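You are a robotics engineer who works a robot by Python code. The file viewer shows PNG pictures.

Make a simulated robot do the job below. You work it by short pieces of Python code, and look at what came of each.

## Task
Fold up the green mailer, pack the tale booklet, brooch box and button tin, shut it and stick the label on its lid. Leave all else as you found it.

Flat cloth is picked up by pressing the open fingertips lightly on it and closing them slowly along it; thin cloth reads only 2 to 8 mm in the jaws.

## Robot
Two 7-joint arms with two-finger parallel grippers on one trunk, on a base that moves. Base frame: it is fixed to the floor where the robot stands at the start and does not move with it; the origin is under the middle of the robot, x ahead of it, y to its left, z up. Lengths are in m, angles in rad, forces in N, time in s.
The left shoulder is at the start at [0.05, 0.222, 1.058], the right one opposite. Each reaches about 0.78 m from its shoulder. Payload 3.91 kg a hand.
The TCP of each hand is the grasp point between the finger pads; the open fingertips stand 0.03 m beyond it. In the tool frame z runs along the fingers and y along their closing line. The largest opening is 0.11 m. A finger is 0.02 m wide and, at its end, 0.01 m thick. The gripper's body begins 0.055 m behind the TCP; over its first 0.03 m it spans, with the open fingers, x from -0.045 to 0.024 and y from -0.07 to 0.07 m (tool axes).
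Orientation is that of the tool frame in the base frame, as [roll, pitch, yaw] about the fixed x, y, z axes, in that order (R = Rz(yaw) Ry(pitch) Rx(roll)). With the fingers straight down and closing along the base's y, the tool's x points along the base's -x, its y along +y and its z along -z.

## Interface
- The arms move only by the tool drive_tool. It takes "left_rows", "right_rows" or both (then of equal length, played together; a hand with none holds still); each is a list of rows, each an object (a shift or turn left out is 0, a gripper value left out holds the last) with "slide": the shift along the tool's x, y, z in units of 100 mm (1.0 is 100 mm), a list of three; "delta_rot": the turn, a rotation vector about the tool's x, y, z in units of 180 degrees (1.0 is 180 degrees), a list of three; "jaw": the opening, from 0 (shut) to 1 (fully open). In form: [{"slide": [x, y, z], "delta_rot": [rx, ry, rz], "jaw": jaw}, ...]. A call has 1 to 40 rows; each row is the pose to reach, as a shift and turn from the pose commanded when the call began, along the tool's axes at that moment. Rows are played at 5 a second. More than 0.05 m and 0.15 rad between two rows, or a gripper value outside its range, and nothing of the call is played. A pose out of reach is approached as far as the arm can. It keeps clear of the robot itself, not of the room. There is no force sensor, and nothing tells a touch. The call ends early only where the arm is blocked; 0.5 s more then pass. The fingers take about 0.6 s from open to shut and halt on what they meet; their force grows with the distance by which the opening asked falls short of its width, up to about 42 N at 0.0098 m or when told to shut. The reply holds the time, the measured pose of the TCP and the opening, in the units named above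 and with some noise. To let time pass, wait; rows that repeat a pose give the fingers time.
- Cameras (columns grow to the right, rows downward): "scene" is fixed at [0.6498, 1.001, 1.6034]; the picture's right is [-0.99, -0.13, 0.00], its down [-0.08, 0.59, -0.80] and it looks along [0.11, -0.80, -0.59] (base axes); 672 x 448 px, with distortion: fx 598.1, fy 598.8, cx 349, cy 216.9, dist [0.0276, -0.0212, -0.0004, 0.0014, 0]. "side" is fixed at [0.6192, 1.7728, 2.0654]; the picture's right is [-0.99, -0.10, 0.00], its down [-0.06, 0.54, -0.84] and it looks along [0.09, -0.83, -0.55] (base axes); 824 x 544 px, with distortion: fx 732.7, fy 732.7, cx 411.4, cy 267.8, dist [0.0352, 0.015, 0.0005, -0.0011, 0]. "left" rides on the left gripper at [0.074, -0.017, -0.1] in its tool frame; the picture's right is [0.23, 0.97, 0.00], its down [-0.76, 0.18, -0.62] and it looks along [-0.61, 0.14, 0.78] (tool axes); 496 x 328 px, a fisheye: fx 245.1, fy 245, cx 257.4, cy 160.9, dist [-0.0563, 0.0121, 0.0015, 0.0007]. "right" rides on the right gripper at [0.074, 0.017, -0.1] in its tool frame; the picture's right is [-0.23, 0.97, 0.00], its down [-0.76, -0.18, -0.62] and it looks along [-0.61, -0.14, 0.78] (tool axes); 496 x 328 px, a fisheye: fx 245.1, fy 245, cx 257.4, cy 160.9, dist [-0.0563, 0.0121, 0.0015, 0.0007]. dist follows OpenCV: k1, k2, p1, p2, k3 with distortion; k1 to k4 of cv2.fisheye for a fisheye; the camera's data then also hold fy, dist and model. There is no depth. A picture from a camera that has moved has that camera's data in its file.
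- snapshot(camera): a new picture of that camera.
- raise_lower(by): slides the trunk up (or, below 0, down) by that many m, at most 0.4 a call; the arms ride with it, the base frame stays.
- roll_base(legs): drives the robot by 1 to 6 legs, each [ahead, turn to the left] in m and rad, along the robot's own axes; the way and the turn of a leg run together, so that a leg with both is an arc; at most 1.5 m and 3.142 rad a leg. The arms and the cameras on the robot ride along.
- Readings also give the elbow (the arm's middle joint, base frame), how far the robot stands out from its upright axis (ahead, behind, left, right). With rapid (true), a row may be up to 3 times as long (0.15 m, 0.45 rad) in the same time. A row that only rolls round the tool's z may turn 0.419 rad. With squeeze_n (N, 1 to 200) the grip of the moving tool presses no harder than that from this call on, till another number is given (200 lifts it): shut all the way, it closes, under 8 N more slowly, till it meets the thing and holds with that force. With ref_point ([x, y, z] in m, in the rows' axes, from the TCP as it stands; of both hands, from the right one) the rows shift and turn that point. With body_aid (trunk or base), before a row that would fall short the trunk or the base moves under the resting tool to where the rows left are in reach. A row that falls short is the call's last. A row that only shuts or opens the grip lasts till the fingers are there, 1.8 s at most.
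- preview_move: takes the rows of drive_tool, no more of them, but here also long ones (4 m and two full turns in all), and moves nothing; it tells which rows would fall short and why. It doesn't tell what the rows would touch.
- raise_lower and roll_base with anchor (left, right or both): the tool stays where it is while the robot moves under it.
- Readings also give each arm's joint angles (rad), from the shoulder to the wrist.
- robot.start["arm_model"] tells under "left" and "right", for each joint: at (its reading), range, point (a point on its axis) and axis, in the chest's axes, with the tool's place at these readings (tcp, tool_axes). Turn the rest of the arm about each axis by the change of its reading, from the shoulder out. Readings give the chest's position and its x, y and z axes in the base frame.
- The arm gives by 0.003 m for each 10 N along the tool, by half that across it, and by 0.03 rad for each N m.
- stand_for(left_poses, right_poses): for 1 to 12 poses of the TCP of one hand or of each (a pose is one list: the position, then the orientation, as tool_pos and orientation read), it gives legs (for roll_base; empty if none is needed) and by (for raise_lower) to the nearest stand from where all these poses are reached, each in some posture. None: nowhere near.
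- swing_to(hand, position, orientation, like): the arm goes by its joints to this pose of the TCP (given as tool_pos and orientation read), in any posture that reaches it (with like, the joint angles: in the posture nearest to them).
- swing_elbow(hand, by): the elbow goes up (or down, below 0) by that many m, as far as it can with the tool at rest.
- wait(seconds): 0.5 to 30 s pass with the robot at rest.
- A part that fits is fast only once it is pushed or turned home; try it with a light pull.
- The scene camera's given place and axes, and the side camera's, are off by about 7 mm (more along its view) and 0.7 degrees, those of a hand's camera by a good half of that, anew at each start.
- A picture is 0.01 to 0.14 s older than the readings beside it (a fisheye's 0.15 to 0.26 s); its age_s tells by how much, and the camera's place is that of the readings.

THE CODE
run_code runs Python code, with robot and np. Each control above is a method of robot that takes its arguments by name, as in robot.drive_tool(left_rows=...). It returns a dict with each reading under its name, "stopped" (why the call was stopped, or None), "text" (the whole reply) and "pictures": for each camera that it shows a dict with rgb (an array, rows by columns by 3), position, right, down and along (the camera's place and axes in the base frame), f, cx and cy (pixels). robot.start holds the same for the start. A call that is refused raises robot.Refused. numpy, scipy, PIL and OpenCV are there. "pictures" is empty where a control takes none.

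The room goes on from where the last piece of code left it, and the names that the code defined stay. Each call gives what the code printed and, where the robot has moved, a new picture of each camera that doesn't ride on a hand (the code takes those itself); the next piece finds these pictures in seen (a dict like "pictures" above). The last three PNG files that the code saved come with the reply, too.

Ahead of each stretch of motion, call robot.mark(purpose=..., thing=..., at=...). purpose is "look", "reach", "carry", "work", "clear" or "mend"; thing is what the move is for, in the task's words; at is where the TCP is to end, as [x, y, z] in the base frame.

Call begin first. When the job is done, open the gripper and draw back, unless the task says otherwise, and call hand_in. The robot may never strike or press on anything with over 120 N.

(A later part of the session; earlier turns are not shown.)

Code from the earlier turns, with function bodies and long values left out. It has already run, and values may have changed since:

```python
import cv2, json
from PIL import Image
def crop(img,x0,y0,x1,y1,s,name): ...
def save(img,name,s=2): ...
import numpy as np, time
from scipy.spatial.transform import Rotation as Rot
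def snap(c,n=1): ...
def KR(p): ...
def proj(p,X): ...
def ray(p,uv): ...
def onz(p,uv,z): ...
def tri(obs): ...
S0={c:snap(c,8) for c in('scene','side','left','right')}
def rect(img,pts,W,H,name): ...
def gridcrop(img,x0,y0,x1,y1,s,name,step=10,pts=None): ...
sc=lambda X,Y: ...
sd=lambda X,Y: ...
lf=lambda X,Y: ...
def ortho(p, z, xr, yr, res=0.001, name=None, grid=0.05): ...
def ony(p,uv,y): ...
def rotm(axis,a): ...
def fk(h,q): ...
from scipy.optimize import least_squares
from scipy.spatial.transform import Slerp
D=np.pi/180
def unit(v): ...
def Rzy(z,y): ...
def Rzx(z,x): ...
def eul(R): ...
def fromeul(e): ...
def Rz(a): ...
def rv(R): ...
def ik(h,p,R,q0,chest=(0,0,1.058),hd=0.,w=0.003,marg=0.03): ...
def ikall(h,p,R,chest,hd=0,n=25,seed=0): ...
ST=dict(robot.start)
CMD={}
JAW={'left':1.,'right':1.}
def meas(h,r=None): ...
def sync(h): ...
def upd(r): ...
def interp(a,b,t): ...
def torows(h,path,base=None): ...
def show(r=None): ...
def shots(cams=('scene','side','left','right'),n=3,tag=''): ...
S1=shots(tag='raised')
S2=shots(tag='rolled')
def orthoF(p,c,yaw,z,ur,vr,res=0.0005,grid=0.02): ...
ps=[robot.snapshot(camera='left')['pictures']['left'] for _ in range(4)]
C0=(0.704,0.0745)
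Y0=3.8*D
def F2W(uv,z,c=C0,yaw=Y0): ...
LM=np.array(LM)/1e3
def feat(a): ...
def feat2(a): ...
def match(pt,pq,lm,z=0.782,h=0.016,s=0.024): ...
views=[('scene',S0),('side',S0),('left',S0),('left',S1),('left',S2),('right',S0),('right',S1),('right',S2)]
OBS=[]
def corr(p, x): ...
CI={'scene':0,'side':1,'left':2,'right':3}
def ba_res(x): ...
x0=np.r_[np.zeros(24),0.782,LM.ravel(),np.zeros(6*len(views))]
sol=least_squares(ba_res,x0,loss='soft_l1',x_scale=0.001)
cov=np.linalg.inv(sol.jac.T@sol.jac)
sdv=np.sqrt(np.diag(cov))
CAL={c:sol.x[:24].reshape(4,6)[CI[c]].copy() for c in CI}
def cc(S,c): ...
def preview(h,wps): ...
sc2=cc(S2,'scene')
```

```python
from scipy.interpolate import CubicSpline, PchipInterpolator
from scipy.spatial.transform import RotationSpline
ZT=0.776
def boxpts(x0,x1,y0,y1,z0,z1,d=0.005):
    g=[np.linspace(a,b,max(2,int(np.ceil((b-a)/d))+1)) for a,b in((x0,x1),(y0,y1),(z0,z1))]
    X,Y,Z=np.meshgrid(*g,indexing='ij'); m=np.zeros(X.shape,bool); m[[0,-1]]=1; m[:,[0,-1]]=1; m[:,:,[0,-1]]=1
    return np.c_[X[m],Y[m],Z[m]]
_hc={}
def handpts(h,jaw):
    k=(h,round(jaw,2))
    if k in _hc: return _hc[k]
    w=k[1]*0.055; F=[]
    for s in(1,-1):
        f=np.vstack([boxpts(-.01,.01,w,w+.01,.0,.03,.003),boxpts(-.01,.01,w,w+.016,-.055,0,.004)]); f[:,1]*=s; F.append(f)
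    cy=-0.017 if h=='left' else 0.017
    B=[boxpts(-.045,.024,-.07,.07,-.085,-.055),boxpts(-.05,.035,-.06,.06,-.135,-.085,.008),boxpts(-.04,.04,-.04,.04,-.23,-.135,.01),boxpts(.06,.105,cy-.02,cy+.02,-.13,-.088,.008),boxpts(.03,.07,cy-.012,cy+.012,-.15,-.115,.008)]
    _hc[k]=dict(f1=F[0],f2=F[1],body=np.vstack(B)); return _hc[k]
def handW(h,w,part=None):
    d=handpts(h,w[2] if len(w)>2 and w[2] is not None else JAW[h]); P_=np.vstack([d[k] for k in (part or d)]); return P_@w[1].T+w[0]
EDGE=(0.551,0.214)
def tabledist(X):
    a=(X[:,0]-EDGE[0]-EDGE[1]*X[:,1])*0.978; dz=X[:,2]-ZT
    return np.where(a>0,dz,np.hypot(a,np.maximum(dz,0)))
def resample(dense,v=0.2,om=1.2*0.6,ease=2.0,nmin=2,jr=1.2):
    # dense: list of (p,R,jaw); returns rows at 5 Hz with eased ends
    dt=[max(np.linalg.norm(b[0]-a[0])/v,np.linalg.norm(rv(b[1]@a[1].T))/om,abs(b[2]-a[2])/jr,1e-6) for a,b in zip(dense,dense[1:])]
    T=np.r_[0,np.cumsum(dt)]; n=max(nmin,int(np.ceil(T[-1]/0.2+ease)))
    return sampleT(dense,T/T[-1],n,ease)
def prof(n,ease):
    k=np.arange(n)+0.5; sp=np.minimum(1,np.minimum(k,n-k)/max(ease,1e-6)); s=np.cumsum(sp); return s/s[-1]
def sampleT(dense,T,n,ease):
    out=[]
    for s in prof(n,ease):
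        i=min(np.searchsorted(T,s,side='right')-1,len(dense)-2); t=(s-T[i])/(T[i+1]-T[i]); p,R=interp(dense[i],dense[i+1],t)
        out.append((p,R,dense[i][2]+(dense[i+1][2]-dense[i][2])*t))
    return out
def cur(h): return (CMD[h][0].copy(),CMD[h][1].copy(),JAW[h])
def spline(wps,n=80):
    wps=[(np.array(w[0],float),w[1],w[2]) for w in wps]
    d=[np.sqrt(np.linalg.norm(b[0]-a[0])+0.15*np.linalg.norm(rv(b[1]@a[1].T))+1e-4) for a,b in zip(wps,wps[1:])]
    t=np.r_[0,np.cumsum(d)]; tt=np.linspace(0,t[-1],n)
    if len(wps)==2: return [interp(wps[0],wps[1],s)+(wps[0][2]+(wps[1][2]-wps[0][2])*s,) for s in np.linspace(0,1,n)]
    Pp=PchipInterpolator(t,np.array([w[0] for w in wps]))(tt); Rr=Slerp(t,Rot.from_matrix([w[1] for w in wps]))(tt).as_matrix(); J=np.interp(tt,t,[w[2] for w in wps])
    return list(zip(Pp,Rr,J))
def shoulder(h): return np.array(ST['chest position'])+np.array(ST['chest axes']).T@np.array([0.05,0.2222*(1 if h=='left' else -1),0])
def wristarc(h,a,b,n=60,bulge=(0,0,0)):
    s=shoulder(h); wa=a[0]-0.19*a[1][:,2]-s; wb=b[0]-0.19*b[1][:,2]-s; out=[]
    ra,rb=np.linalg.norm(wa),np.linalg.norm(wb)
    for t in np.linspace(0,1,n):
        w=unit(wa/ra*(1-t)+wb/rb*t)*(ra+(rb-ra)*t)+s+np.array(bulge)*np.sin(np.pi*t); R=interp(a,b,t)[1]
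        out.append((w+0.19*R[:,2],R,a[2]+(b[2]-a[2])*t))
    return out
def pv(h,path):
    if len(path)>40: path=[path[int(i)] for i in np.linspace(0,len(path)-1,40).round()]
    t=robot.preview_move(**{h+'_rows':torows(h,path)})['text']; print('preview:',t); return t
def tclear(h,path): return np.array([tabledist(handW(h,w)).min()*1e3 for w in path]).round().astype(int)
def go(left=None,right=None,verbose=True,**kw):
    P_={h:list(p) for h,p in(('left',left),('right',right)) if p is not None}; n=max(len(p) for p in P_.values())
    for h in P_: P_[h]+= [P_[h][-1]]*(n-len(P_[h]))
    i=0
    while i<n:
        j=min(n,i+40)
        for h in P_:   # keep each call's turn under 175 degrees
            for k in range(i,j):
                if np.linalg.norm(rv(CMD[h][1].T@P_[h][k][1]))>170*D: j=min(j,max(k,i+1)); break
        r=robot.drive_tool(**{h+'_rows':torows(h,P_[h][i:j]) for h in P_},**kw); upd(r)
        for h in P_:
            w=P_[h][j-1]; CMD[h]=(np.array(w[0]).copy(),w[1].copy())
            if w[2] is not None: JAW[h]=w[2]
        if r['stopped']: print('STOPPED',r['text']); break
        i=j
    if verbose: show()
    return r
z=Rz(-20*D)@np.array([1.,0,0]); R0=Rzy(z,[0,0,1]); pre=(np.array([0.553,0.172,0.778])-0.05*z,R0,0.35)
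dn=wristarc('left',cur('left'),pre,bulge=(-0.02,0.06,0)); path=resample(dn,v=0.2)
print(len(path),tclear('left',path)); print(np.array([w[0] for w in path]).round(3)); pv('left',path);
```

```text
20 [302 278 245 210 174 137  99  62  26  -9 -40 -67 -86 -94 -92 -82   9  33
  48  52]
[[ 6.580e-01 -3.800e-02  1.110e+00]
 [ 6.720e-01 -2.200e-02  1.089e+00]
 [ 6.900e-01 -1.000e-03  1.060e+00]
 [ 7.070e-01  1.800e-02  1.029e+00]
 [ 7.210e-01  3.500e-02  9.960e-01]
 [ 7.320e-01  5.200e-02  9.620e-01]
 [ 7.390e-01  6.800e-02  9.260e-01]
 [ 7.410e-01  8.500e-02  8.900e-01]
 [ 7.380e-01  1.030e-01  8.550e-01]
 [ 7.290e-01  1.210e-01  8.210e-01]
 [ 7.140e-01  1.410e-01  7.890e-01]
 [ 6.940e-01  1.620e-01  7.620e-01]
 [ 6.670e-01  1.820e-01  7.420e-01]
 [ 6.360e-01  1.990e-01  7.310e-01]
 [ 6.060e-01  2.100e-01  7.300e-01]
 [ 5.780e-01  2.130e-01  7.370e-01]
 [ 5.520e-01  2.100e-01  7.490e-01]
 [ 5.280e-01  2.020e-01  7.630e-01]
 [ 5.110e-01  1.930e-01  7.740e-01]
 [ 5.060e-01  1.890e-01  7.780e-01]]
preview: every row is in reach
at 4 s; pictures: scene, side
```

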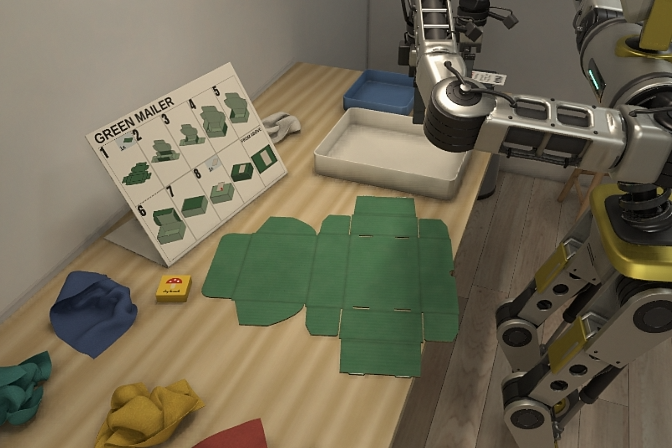

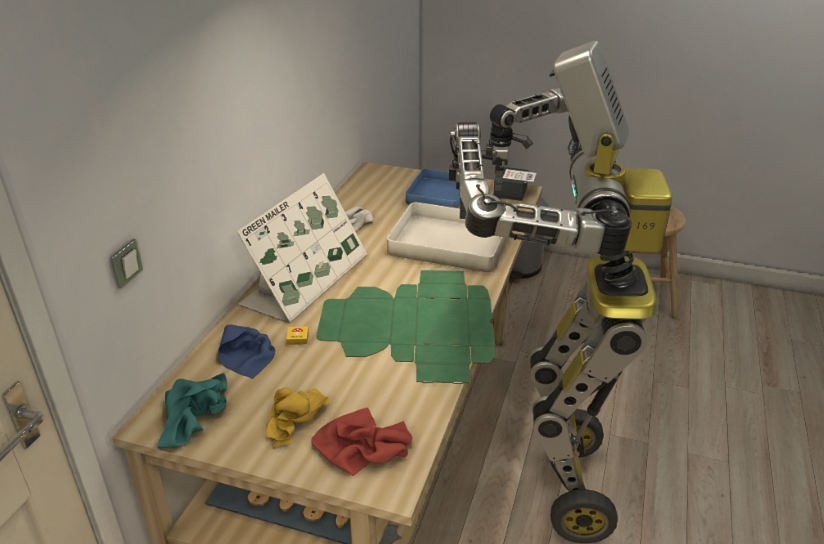

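```python
def bez(pts,n=80):
    pts=np.array(pts,float); t=np.linspace(0,1,n)[:,None]; L=[p[None]+0*t for p in pts]
    while len(L)>1: L=[a*(1-t)+b*t for a,b in zip(L,L[1:])]
    return L[0]
def sstep(t,a=0,b=1): t=np.clip((t-a)/(b-a),0,1); return t*t*(3-2*t)
def bezpath(a,b,ctrl=(),rot=(0,1),jaw=(0,1),n=80):
    Pp=bez([a[0],*ctrl,b[0]],n); out=[]
    for p,t in zip(Pp,np.linspace(0,1,n)):
        s=np.clip((t-rot[0])/(rot[1]-rot[0]),0,1); j=np.clip((t-jaw[0])/(jaw[1]-jaw[0]),0,1)
        out.append((p,interp(a,b,s)[1],a[2]+(b[2]-a[2])*j))
    return out
def wdist(h,path): s=shoulder(h); return np.array([np.linalg.norm(w[0]-0.19*w[1][:,2]-s) for w in path]).round(2)
pre=(np.array([0.553,0.172,0.780])-0.05*z,R0,0.35)
dn=bezpath(cur('left'),pre,[(0.76,0.08,0.98),(0.53,0.2,0.86)],rot=(0,0.8)); path=resample(dn,v=0.2)
print(len(path),tclear('left',path),wdist('left',path)); t=pv('left',path)
if t.startswith('every') and tclear('left',path).min()>35:
    robot.mark(purpose='reach',thing='green mailer',at=pre[0].tolist())
    go(left=path); S3=shots(tag='pre front')
    save(S3['left']['rgb'],'a.png',2.5)
```

```text
20 [304 286 261 238 215 193 172 152 133 116  99  84  70  57  45  34  27  34
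  49  52] [0.45 0.44 0.43 0.41 0.38 0.36 0.33 0.3  0.28 0.27 0.26 0.25 0.26 0.27
 0.29 0.32 0.34 0.37 0.39 0.4 ]
preview: every row is in reach
at 4 s; pictures: scene, side
```

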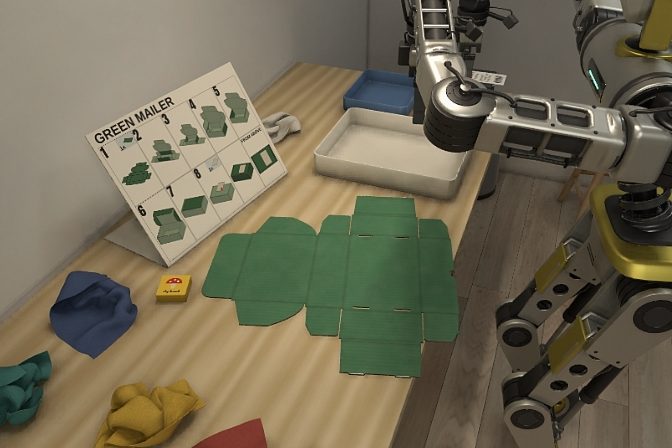

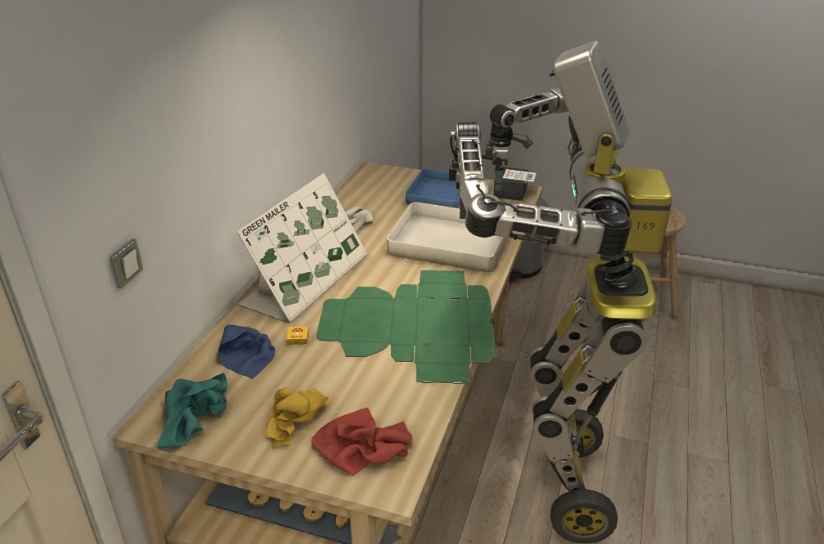

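```python
pre=(np.array([0.553,0.172,0.790])-0.05*z,R0,0.45)
dn=bezpath(cur('left'),pre,[(0.78,0.08,0.98),(0.48,0.21,0.91)],rot=(0,0.8)); path=resample(dn,v=0.2)
EDGE=(0.52,0.2); cl=tclear('left',path); EDGE=(0.551,0.214)
print(len(path),cl,wdist('left',path)); t=pv('left',path)
if t.startswith('every') and cl.min()>15:
    robot.mark(purpose='reach',thing='green mailer',at=pre[0].tolist())
    go(left=path); S3=shots(tag='pre front')
    save(S3['left']['rgb'],'a.png',2.5)
```

```text
20 [304 286 262 240 218 198 179 162 145 130 115 102  89  76  64  54  42  23
  21  20] [0.45 0.45 0.43 0.41 0.38 0.36 0.33 0.3  0.27 0.25 0.23 0.23 0.23 0.25
 0.27 0.29 0.32 0.35 0.38 0.39]
preview: every row is in reach
left [0.5067 0.1888 0.7906] err mm [ 0.7 -0.3  0.6] deg [-0.  -0.  -0.2] grip 0.0502 q [ 0.62  0.83 -2.31  1.82 -1.48 -1.65  0.74]
right [ 0.5553 -0.3552  1.0468] err mm [0.4 0.  0.2] deg [0. 0. 0.] grip 0.1098 q [ 0.13  1.78 -0.02  2.24  1.81 -1.54  0.65]
t 9.0 base [0.2582, 0.0018, -0.005] chest [0.2531, -0.0008, 1.1789] stopped None
at 9 s; pictures: scene, side, a.png
```

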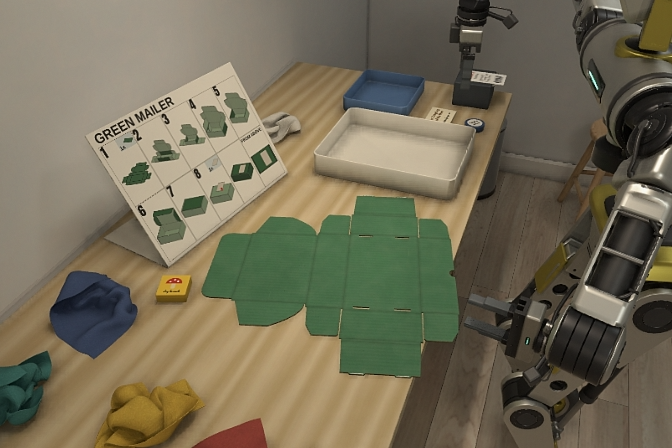

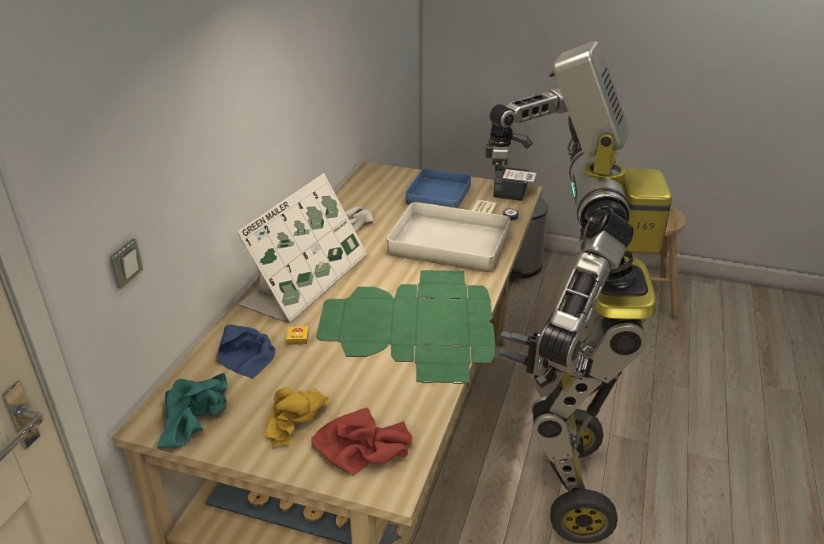

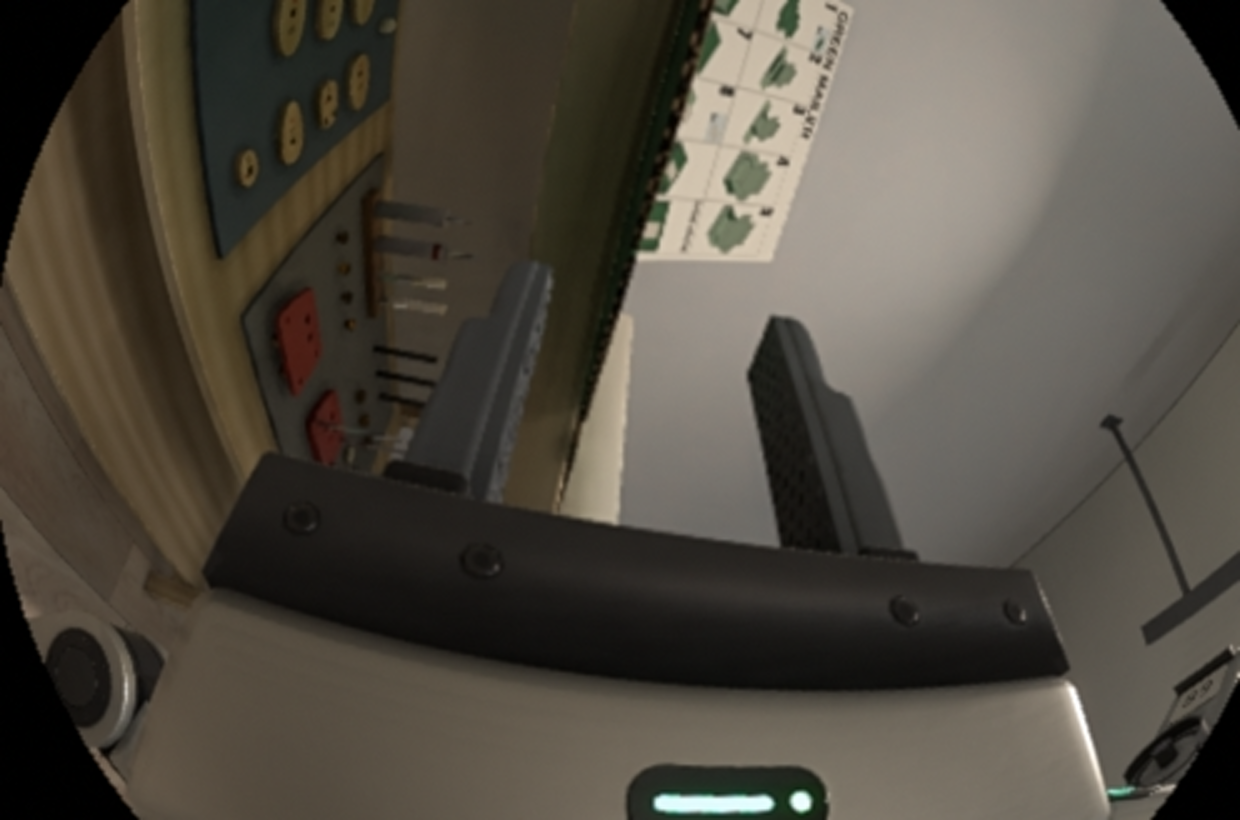

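```python
def virt(p,target,fov=50,W=1000,H=700,up=(0,0,1)):
    al=unit(np.array(target)-p['position']); rt=unit(np.cross(al,up)); dw=np.cross(al,rt); f=W/2/np.tan(fov*D/2)
    U,V=np.meshgrid(np.arange(W),np.arange(H)); d=al+((U-W/2)/f)[...,None]*rt+((V-H/2)/f)[...,None]*dw
    uv=proj(p,p['position']+d.reshape(-1,3)).astype(np.float32)
    a=cv2.remap(p['rgb'],uv[:,0].reshape(H,W),uv[:,1].reshape(H,W),cv2.INTER_CUBIC)
    return dict(position=p['position'],right=rt,down=dw,along=al,f=f,fy=f,cx=W/2,cy=H/2,dist=np.zeros(5),model='radial',rgb=a)
def gam(a,g=0.6): return (255*(a/255.)**g).astype(np.uint8)
def drawl(p,X,col=(255,0,0),closed=False,img=None,n=8):
    X=np.array(X,float)
    if closed: X=np.vstack([X,X[:1]])
    Xs=np.vstack([np.linspace(a,b,n) for a,b in zip(X,X[1:])])
    if ((Xs-p['position'])@p['along']).min()<0.005: return
    uv=proj(p,Xs); cv2.polylines(p['rgb'] if img is None else img,[np.int32(np.clip(uv,-5000,5000)*16)],False,col,1,cv2.LINE_AA,4)
pL=cc(S3,'left'); print(pL['position'],S3['left']['position'])
v=virt(pL,(0.56,0.15,0.775),75,1400,600); v['rgb']=gam(v['rgb'])
for zz,col in((0.775,(255,0,0)),(0.785,(0,0,255))):
    for y0 in(0.0,0.05,0.1,0.15,0.2,0.24): drawl(v,[(0.553-(y0-0.16)*0.066,y0,zz),(0.553-(y0-0.15)*0.066,y0+0.01,zz)],col)
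p,R=CMD['left']
for s in(1,-1):
    w=0.0495/2; drawl(v,np.array([[.01,s*w,-.03],[.01,s*w,.03],[-.01,s*w,.03],[-.01,s*w,-.03]])@R.T+p,(255,255,0)); drawl(v,np.array([[.01,s*w,.03],[.01,s*(w+.01),.03],[.01,s*(w+.01),0]])@R.T+p,(255,255,0))
Image.fromarray(v['rgb']).save('a.png')
pS=cc(S3,'scene'); v=virt(pS,(0.5,0.19,0.79),18,1000,700); v['rgb']=gam(v['rgb'],0.7)
for s in(1,-1):
    drawl(v,np.array([[.01,s*w,-.03],[.01,s*w,.03],[-.01,s*w,.03],[-.01,s*w,-.03]])@R.T+p,(255,255,0)); drawl(v,np.array([[.01,s*w,.03],[.01,s*(w+.01),.03],[-.01,s*(w+.01),0.03]])@R.T+p,(255,255,0))
Image.fromarray(v['rgb']).save('b.png')
```

```text
[0.43607911 0.29614439 0.77165423] [0.4373 0.2926 0.7731]
at 9 s; pictures: a.png, b.png
```

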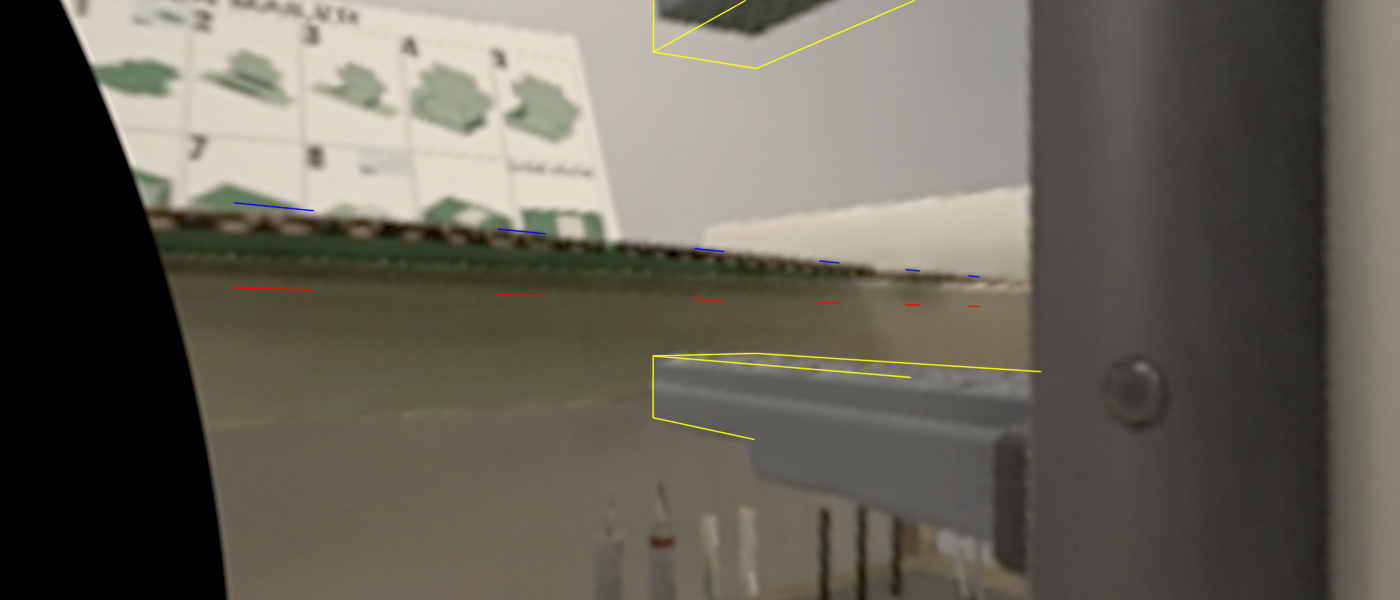

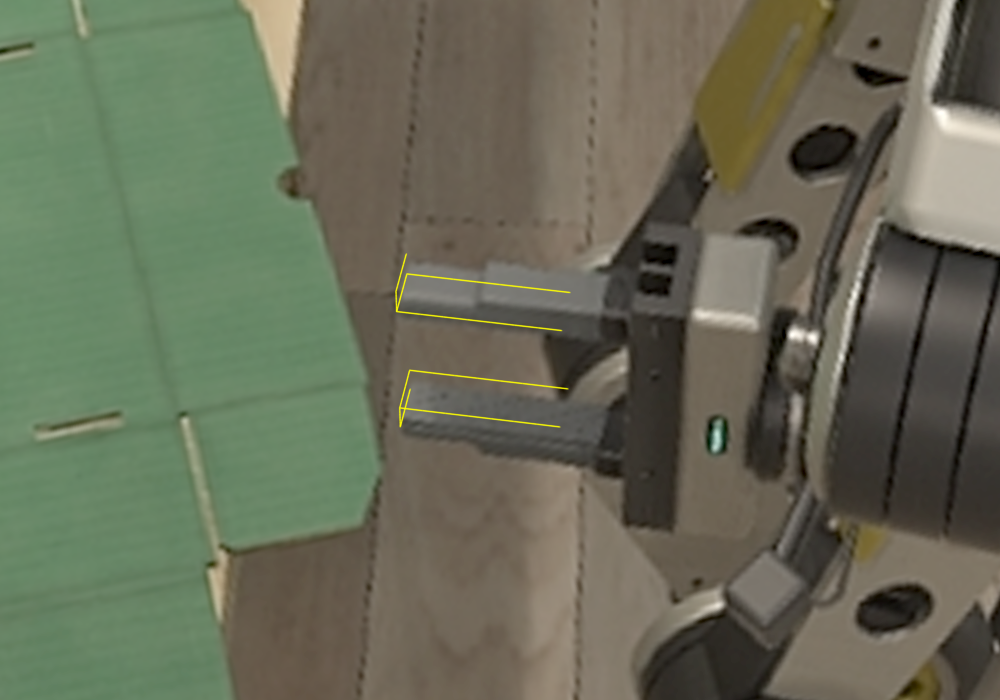

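```python
def toolcam(h,rgb,cal=None):
    s=-1 if h=='left' else 1
    p=dict(S2[h]); pp,R=meas(h,S2['st'])
    p.update(position=np.array([0.074,0.017*s,-0.1]),rgb=rgb)
    for k in('right','down','along'): p[k]=R.T@S2[h][k]
    return corr(p,CAL[h] if cal is None else cal)
def fingerview(h,rgb,wd,cal=None):
    p=toolcam(h,rgb,cal); ys=np.arange(-0.085,0.085,0.000125); zs=np.arange(0.04,-0.01,-0.000125); Z,Y=np.meshgrid(zs,ys,indexing='ij')
    uv=proj(p,np.c_[np.full(Y.size,0.01),Y.ravel(),Z.ravel()]).astype(np.float32)
    a=gam(cv2.remap(p['rgb'],uv[:,0].reshape(Y.shape),uv[:,1].reshape(Y.shape),cv2.INTER_CUBIC))
    for s in(1,-1):
        c=int((s*wd/2+0.085)/0.000125); c2=int((s*(wd/2+.01)+0.085)/0.000125); cv2.line(a,(c,80),(c,400),(255,255,0),1); cv2.line(a,(c,80),(c2,80),(255,255,0),1)
    return a
f=snap('left',3); print(f['age_s'])
Image.fromarray(np.vstack([fingerview('left',S2['left']['rgb'],0.11),fingerview('left',f['rgb'],0.0495),fingerview('right',S2['right']['rgb'],0.11)])).save('a.png')
```

```text
0.209
at 9 s; pictures: a.png
```

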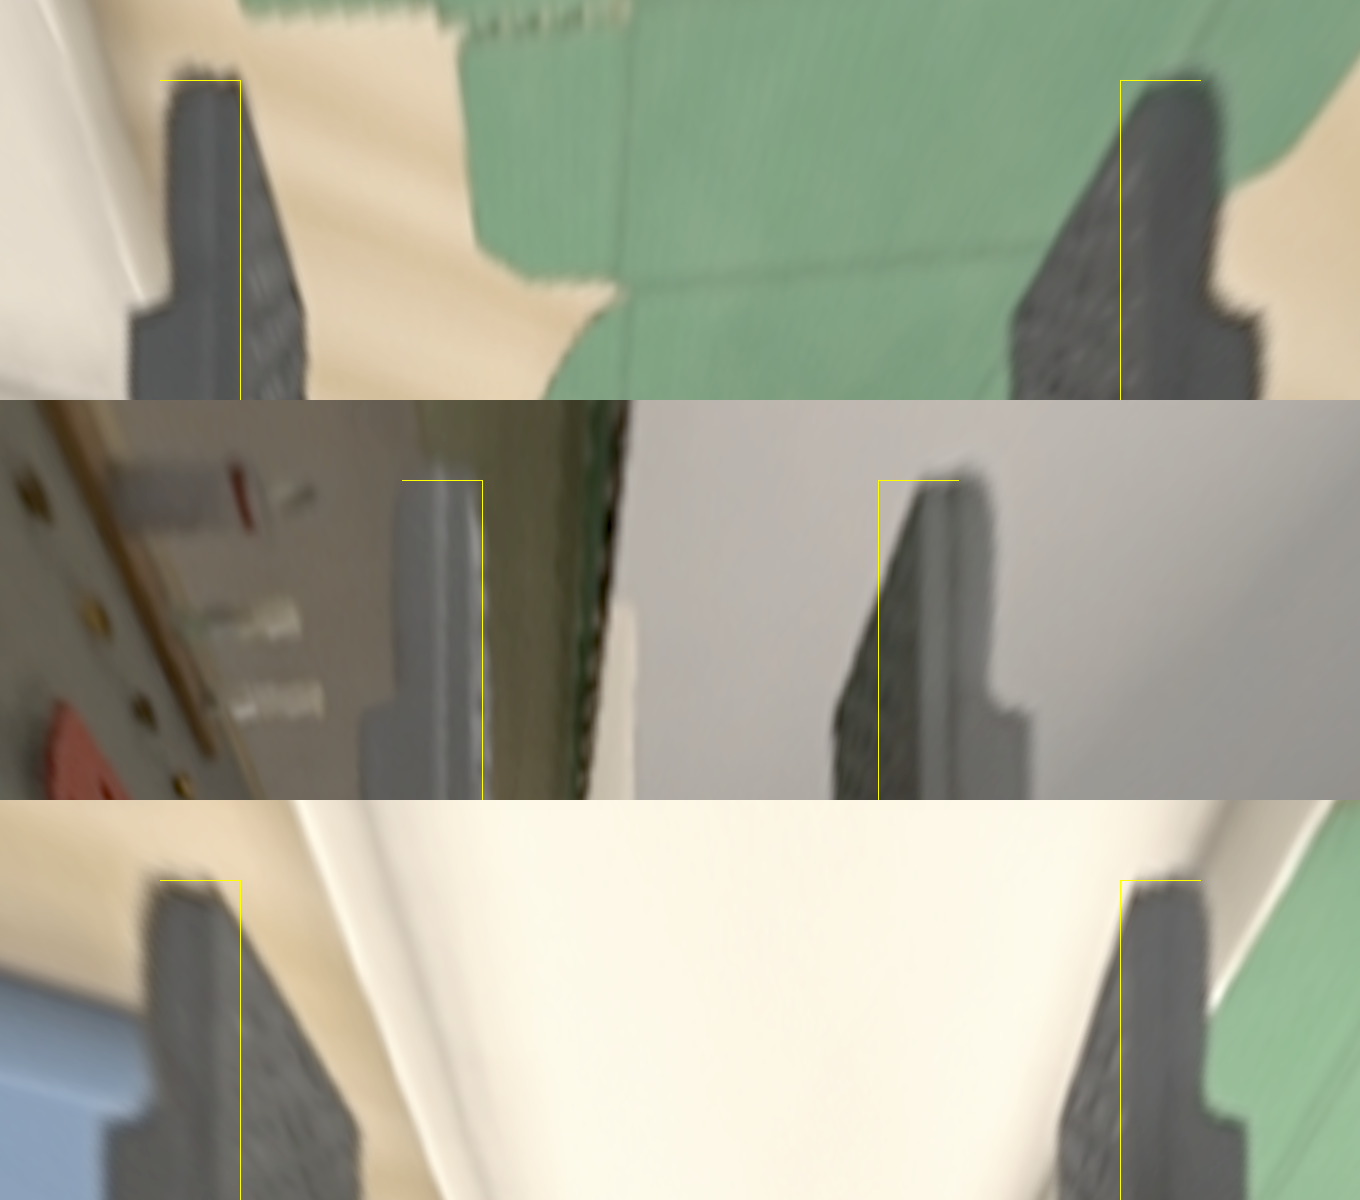

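```python
FO={'left':proj(toolcam('left',None),[[0.01,0.0019,0.031]])[0],'right':proj(toolcam('right',None),[[0.01,-0.0003,0.030]])[0]}
def ba2(x):
    cams=x[:24].reshape(4,6)
    e=[(proj(toolcam(h,None,cams[CI[h]]),[[0.01,0,0.03]])[0]-FO[h])/np.array([0.5,1.0]) for h in FO]
    return np.r_[ba_res(x),np.concatenate(e),(x[24]-0.7825)/0.001]
sol=least_squares(ba2,sol.x,loss='soft_l1',x_scale=0.001)
CAL={c:sol.x[:24].reshape(4,6)[CI[c]].copy() for c in CI}; print(sol.x[24]); print({c:(CAL[c]*1e3).round(1) for c in CAL})
L=sol.x[25:25+2*len(LM)].reshape(-1,2); W=F2W(L,0.7825); c=W[:4].mean(0)
from scipy.linalg import orthogonal_procrustes
A=LM-LM.mean(0); B=W[:,:2]-W[:,:2].mean(0); Q,s=orthogonal_procrustes(A,B); print('yaw',np.arctan2(Q[0,1],Q[0,0])/D,'scale',s/(A**2).sum(),c)
ZT=0.780
C1=(c[0]-0.001,c[1]); Y1=np.arctan2(Q[0,1],Q[0,0])
Image.fromarray(orthoF(cc(S0,'scene'),C1,Y1,0.7825,(-0.16,0.37),(-0.02,0.29),res=0.0004,grid=0.01)).save('a.png')
print(onz(cc(S0,'side'),[(411,517),(540.5,186)],0.78),onz(cc(S0,'scene'),[(455,252),(511.5,92.5),(422,372)],0.78))
```

```text
0.782085666069212
{'scene': array([ 4.9, -4.3, -2.2, -0.7, -1.2,  4.1]), 'side': array([-0.5, -3.9, -9.4, -0.3, -3.1, -2.2]), 'left': array([-2.1, -2.5,  7.2, -2.8, -0.3, -7. ]), 'right': array([-0.8,  2.8,  4.6,  0.9,  0.1,  2.1])}
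yaw 3.544481955905935 scale 0.989310140601209 [0.69997953 0.07973731 0.7825    ]
[[ 0.72393783  0.7660966   0.78      ]
 [ 0.37266522 -0.8091769   0.78      ]] [[ 0.55233312  0.000976    0.78      ]
 [ 0.36680295 -0.81054185  0.78      ]
 [ 0.61203238  0.32732674  0.78      ]]
at 9 s; pictures: a.png
```

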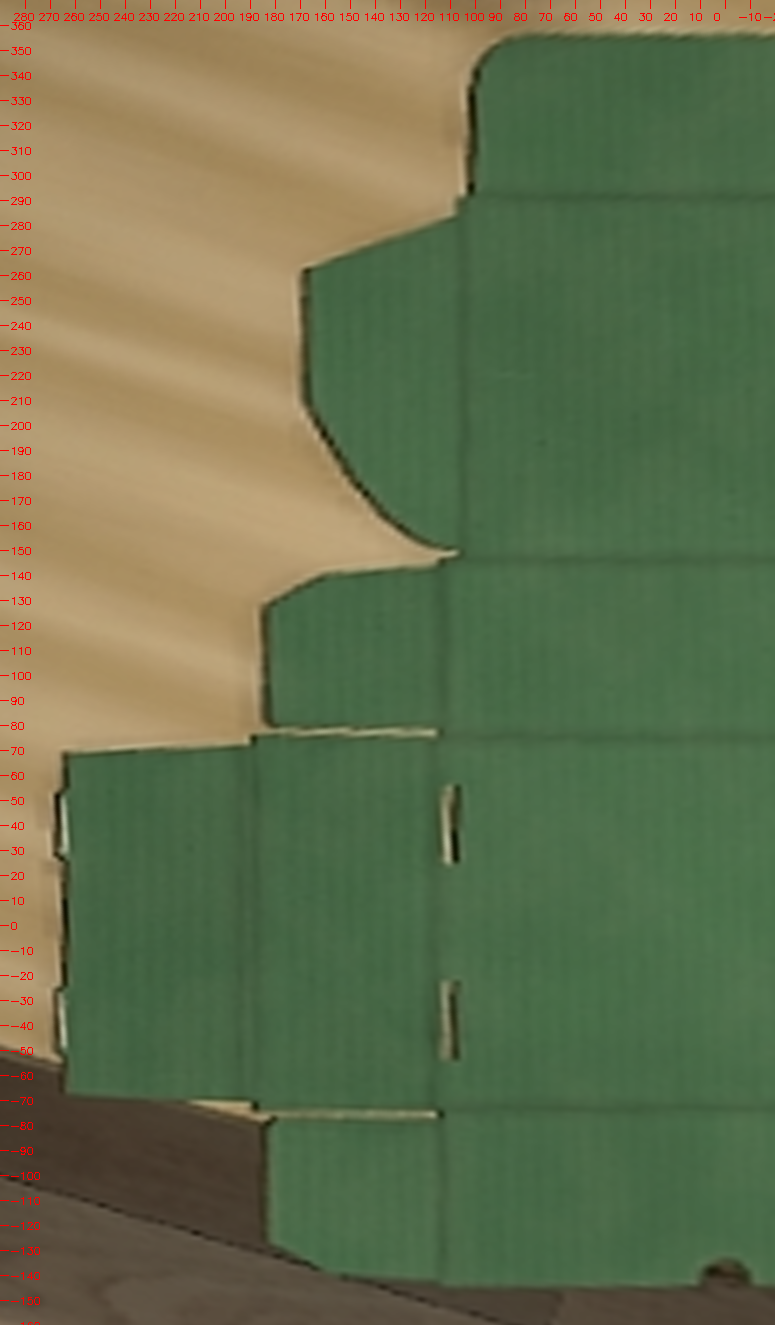

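```python
EDGE=(0.552,0.224); YT=-np.arctan(0.224); ZM=ZT+0.0015
mm=lambda a: np.array(a,float)/1e3
PAN={} # name: (parent, hinge point, axis, polygon)
def addp(n,par,hp,ax,poly): PAN[n]=(par,None if hp is None else np.r_[mm(hp),0],None if ax is None else np.array(ax,float),np.c_[mm(poly),np.zeros(len(poly))])
addp('base',None,None,None,[(-74,-116),(74,-116),(74,116),(-74,116)])
addp('front','base',(-74,0),(0,1,0),[(-74,-112.5),(-145,-112.5),(-145,112.5),(-74,112.5)])
addp('back','base',(74,0),(0,-1,0),[(74,-112.5),(145.5,-112.5),(145.5,112.5),(74,112.5)])
addp('lid','back',(145.5,0),(0,-1,0),[(145.5,-104.5),(290.5,-104.5),(290.5,104.5),(145.5,104.5)])
addp('tuck','lid',(290.5,0),(0,-1,0),[(290.5,-101),(340,-99),(351,-93),(355.5,-82),(355.5,82),(351,93),(340,99),(290.5,101)])
for s,k in((1,'L'),(-1,'R')):
    addp('ef'+k,'front',(0,s*112.5),(s,0,0),[(-77.5,s*112.5),(-79,s*183),(-127,s*183),(-139,s*159),(-143,s*112.5)])
    addp('eb'+k,'back',(0,s*112.5),(s,0,0),[(77.5,s*112.5),(79,s*183),(127,s*183),(139,s*159),(143,s*112.5)])
    addp('du'+k,'lid',(0,s*104.5),(s,0,0),[(149,s*104.5),(152,s*118),(164,s*136),(183,s*152),(210,s*167),(261,s*167),(283,s*104.5)])
    addp('out'+k,'base',(0,s*116),(s,0,0),[(-74.5,s*116),(-74.5,s*187),(74.5,s*187),(74.5,s*116)])
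    addp('sp'+k,'out'+k,(0,s*187),(s,0,0),[(-71,s*187),(-71,s*194),(71,s*194),(71,s*187)])
    addp('in'+k,'sp'+k,(0,s*194),(s,0,0),[(-71,s*194),(-68,s*263),(68,s*263),(71,s*194)])
def T4(R=np.eye(3),p=(0,0,0)): T=np.eye(4); T[:3,:3]=R; T[:3,3]=p; return T
def ap(T,X): return np.atleast_2d(X)@T[:3,:3].T+T[:3,3]
def baseT(B): return T4(Rz(B['yaw']*D)@rotm([0,-1,0],B.get('pitch',0)*D)@rotm([1,0,0],B.get('roll',0)*D),(B['x'],B['y'],B.get('z',ZM)))
def panT(B):
    T={'base':baseT(B)}
    for n,(par,hp,ax,poly) in PAN.items():
        if par: Q=rotm(ax,B.get(n,0)*D); T[n]=T[par]@T4(Q,hp-Q@hp)
    return T
def polys(B): T=panT(B); return {n:ap(T[n],PAN[n][3]) for n in PAN}
def drawbox(p,B,col=(255,60,60),only=None):
    for n,X in polys(B).items():
        if only is None or n in only: drawl(p,X,col,True)
def W2T(w): return T4(w[1],w[0])
def T2W(T,j): return (T[:3,3].copy(),T[:3,:3].copy(),j)
def lerpB(A,B,t): return {k:A.get(k,ZM if k=='z' else 0)*(1-t)+B.get(k,ZM if k=='z' else 0)*t for k in set(A)|set(B)}
def look(S,B=None,cams=('scene',),target=None,fov=None,name='a.png',W=900,H=700,g=0.75,only=None,extra=None):
    ims=[]
    for c in cams:
        p=cc(S,c); tg=target if target is not None else ap(baseT(B or BX),[0.02,0,0.06])[0]
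        fv=fov or (2*np.arctan(0.3/np.linalg.norm(tg-p['position']))/D)
        up=(0,0,1) if abs(unit(tg-p['position'])[2])<0.9 else (1,0,0)
        v=virt(p,tg,min(fv,105),W,H,up); v['rgb']=gam(v['rgb'],g)
        if B: drawbox(v,B,only=only)
        if extra: extra(v)
        ims.append(v['rgb']); VW[c]=v
    Image.fromarray(np.hstack(ims)).save(name)
VW={}
BX=dict(x=C1[0]+0.001,y=C1[1],yaw=Y1/D)
z=R0[:,2]; g=np.array([0.5518,0.1703,ZM])
path=resample(spline([cur('left'),(g-0.03*z+[0,0,0.002],R0,0.3),(g,R0,0.16)]),v=0.06,ease=1.5)
print(tclear('left',path))
robot.mark(purpose='reach',thing='green mailer front wall',at=g.tolist())
go(left=path+[(g,R0,0.0),(g,R0,0.0)],squeeze_n=15); S4=shots(tag='pinch front')
look(S4,BX,target=np.array([0.72,0.08,0.78]),fov=34,W=1100)
look(S4,None,('left',),target=g+0.02*z,fov=70,name='b.png',H=450)
```

```text
[52 42 32 21 10  6]
left [0.5516 0.1699 0.7822] err mm [-0.2 -0.4  0.7] deg [ 0.  -0.1  0. ] grip 0.0027 q [ 0.6   0.81 -2.14  1.76 -1.44 -1.5   0.76]
right [ 0.5552 -0.3552  1.0468] err mm [0.3 0.  0.2] deg [0. 0. 0.] grip 0.1098 q [ 0.13  1.78 -0.02  2.24  1.81 -1.53  0.65]
t 12.2 base [0.2582, 0.0018, -0.005] chest [0.253, -0.0009, 1.1793] stopped None
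at 12 s; pictures: scene, side, a.png, b.png
```

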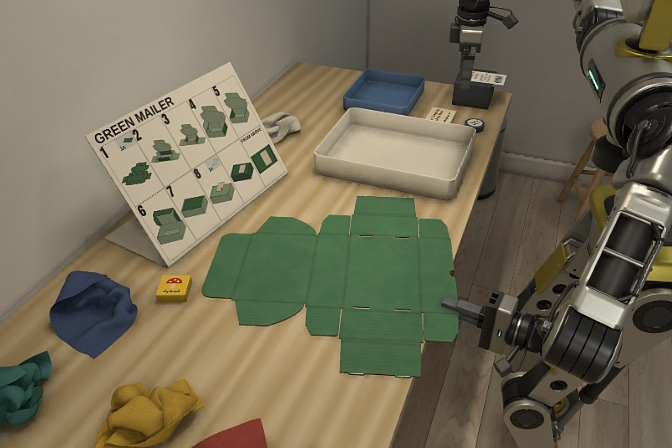

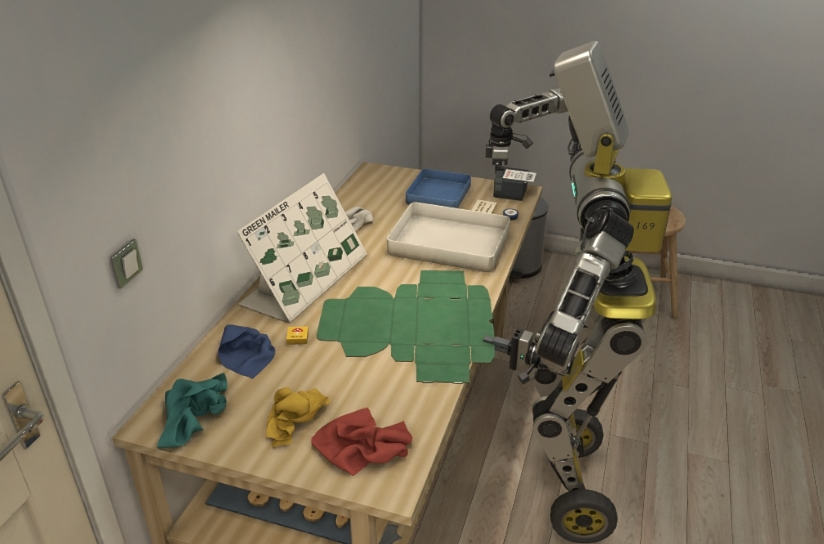

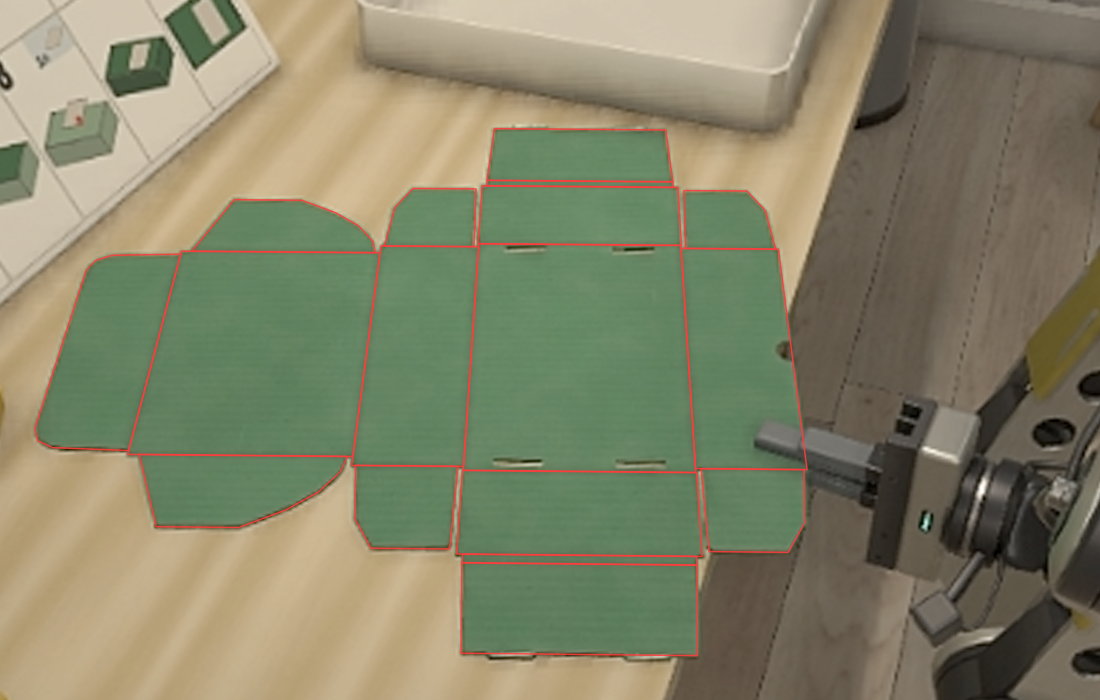

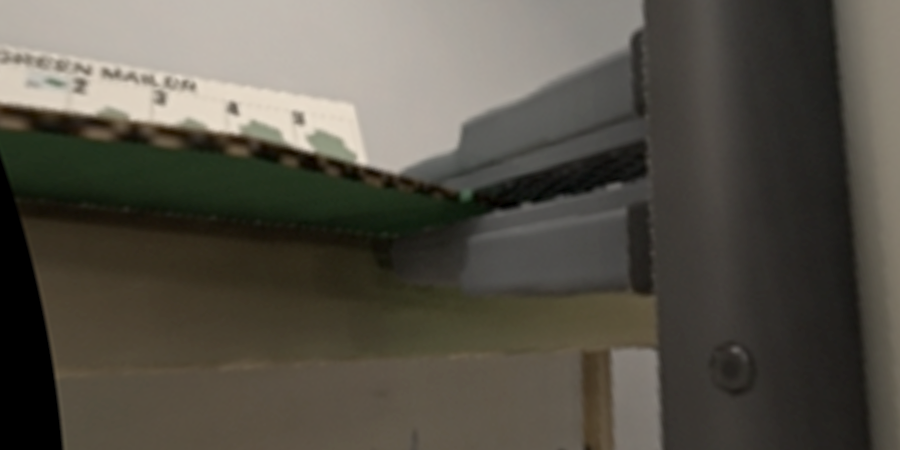

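```python
OT=np.array([0.552,0,0]); RT=Rz(YT)
def Tpos(u,v): p=OT+RT@np.array([u,v,0]); return dict(x=p[0],y=p[1])
GL=np.linalg.inv(panT(BX)['front'])@W2T(cur('left'))
B1=dict(Tpos(0.046,0.125),yaw=YT/D,z=ZM+0.001)
dn=[]
for t in np.linspace(0,1,80):
    B=lerpB(BX,B1,sstep(t,0.2,1)); B['front']=90*min(1,t/0.95); B['z']=ZM+0.001*min(1,t*3)
    dn.append(T2W(panT(B)['front']@GL,0.0))
path=resample(dn,v=0.08,om=0.5); print(len(path),tclear('left',path),wdist('left',path)); t=pv('left',path)
if t.startswith('every'):
    robot.mark(purpose='work',thing='green mailer front wall',at=path[-1][0].tolist())
    go(left=path); BX=B; S5=shots(tag='front up')
    look(S5,BX,target=np.array([0.68,0.1,0.78]),fov=34,W=1100)
    save(S5['left']['rgb'],'b.png',2)
```

```text
19 [ 6  7  7  8 10 14 18 22 27 32 37 40 43 44 45 45 44 43 43] [0.4  0.38 0.36 0.34 0.32 0.3  0.29 0.28 0.27 0.26 0.26 0.27 0.27 0.28
 0.29 0.3  0.32 0.33 0.34]
preview: every row is in reach
left [0.5745 0.2244 0.8514] err mm [ 0.7 -0.8  0.6] deg [-0.2 -0.1 -0.1] grip 0.0028 q [ 1.56  1.2  -2.12  2.07  1.69 -0.84 -1.09]
right [ 0.5552 -0.3552  1.0468] err mm [0.3 0.  0.2] deg [0. 0. 0.] grip 0.1098 q [ 0.13  1.78 -0.01  2.24  1.81 -1.54  0.65]
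t 16.3 base [0.2582, 0.0018, -0.005] chest [0.2522, 0.0001, 1.1781] stopped None
at 16 s; pictures: scene, side, a.png, b.png
```

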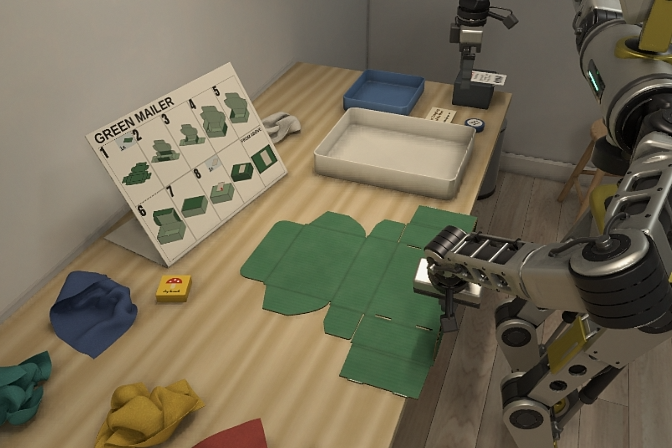

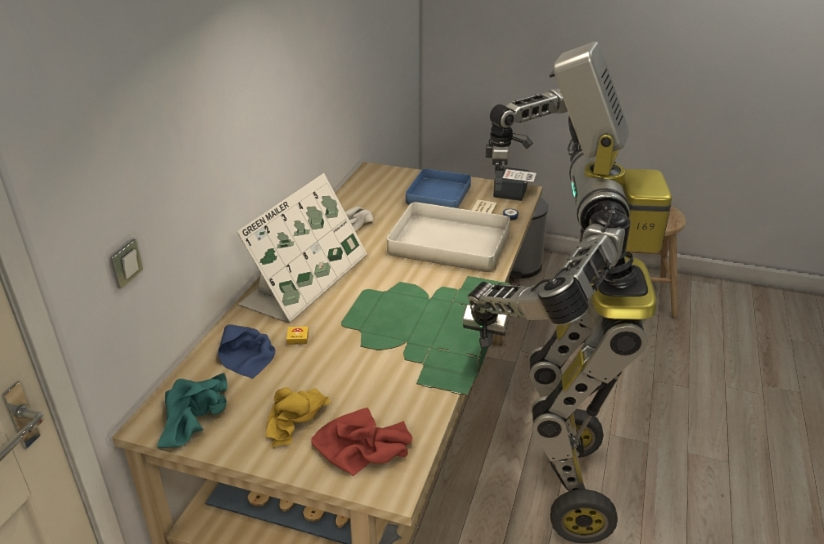

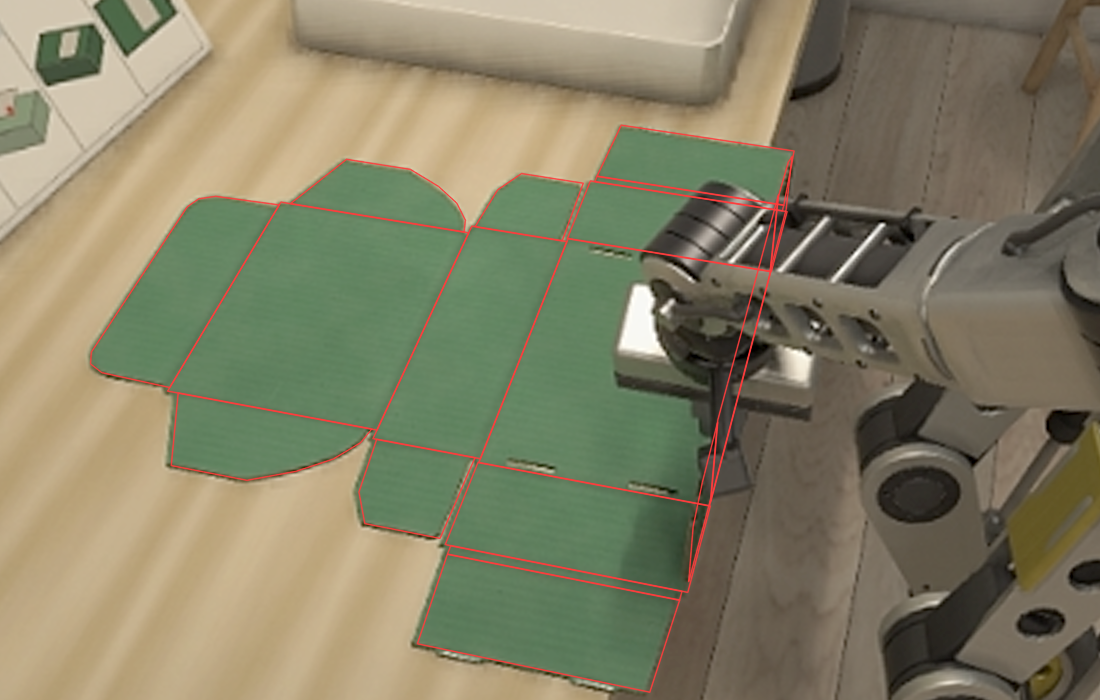

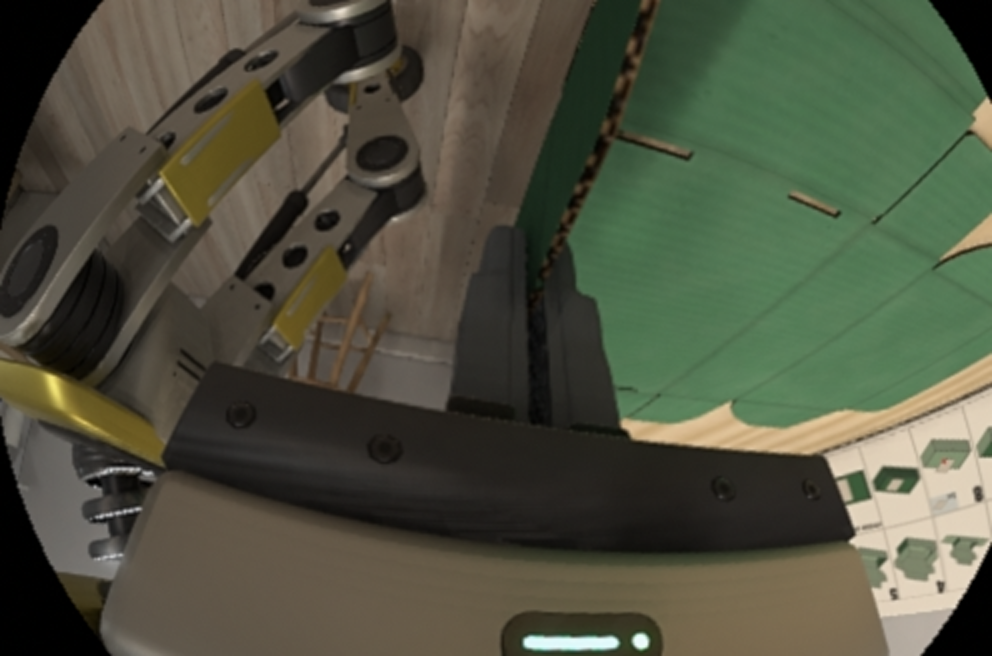

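```python
from scipy.spatial import cKDTree
from matplotlib.path import Path as MPath
```

```text
Traceback (most recent call last):
  File "code21", line 3, in <module>
    from matplotlib.path import Path as MPath
ModuleNotFoundError: No module named 'matplotlib'
at 16 s; pictures: none, as the robot has not moved
```

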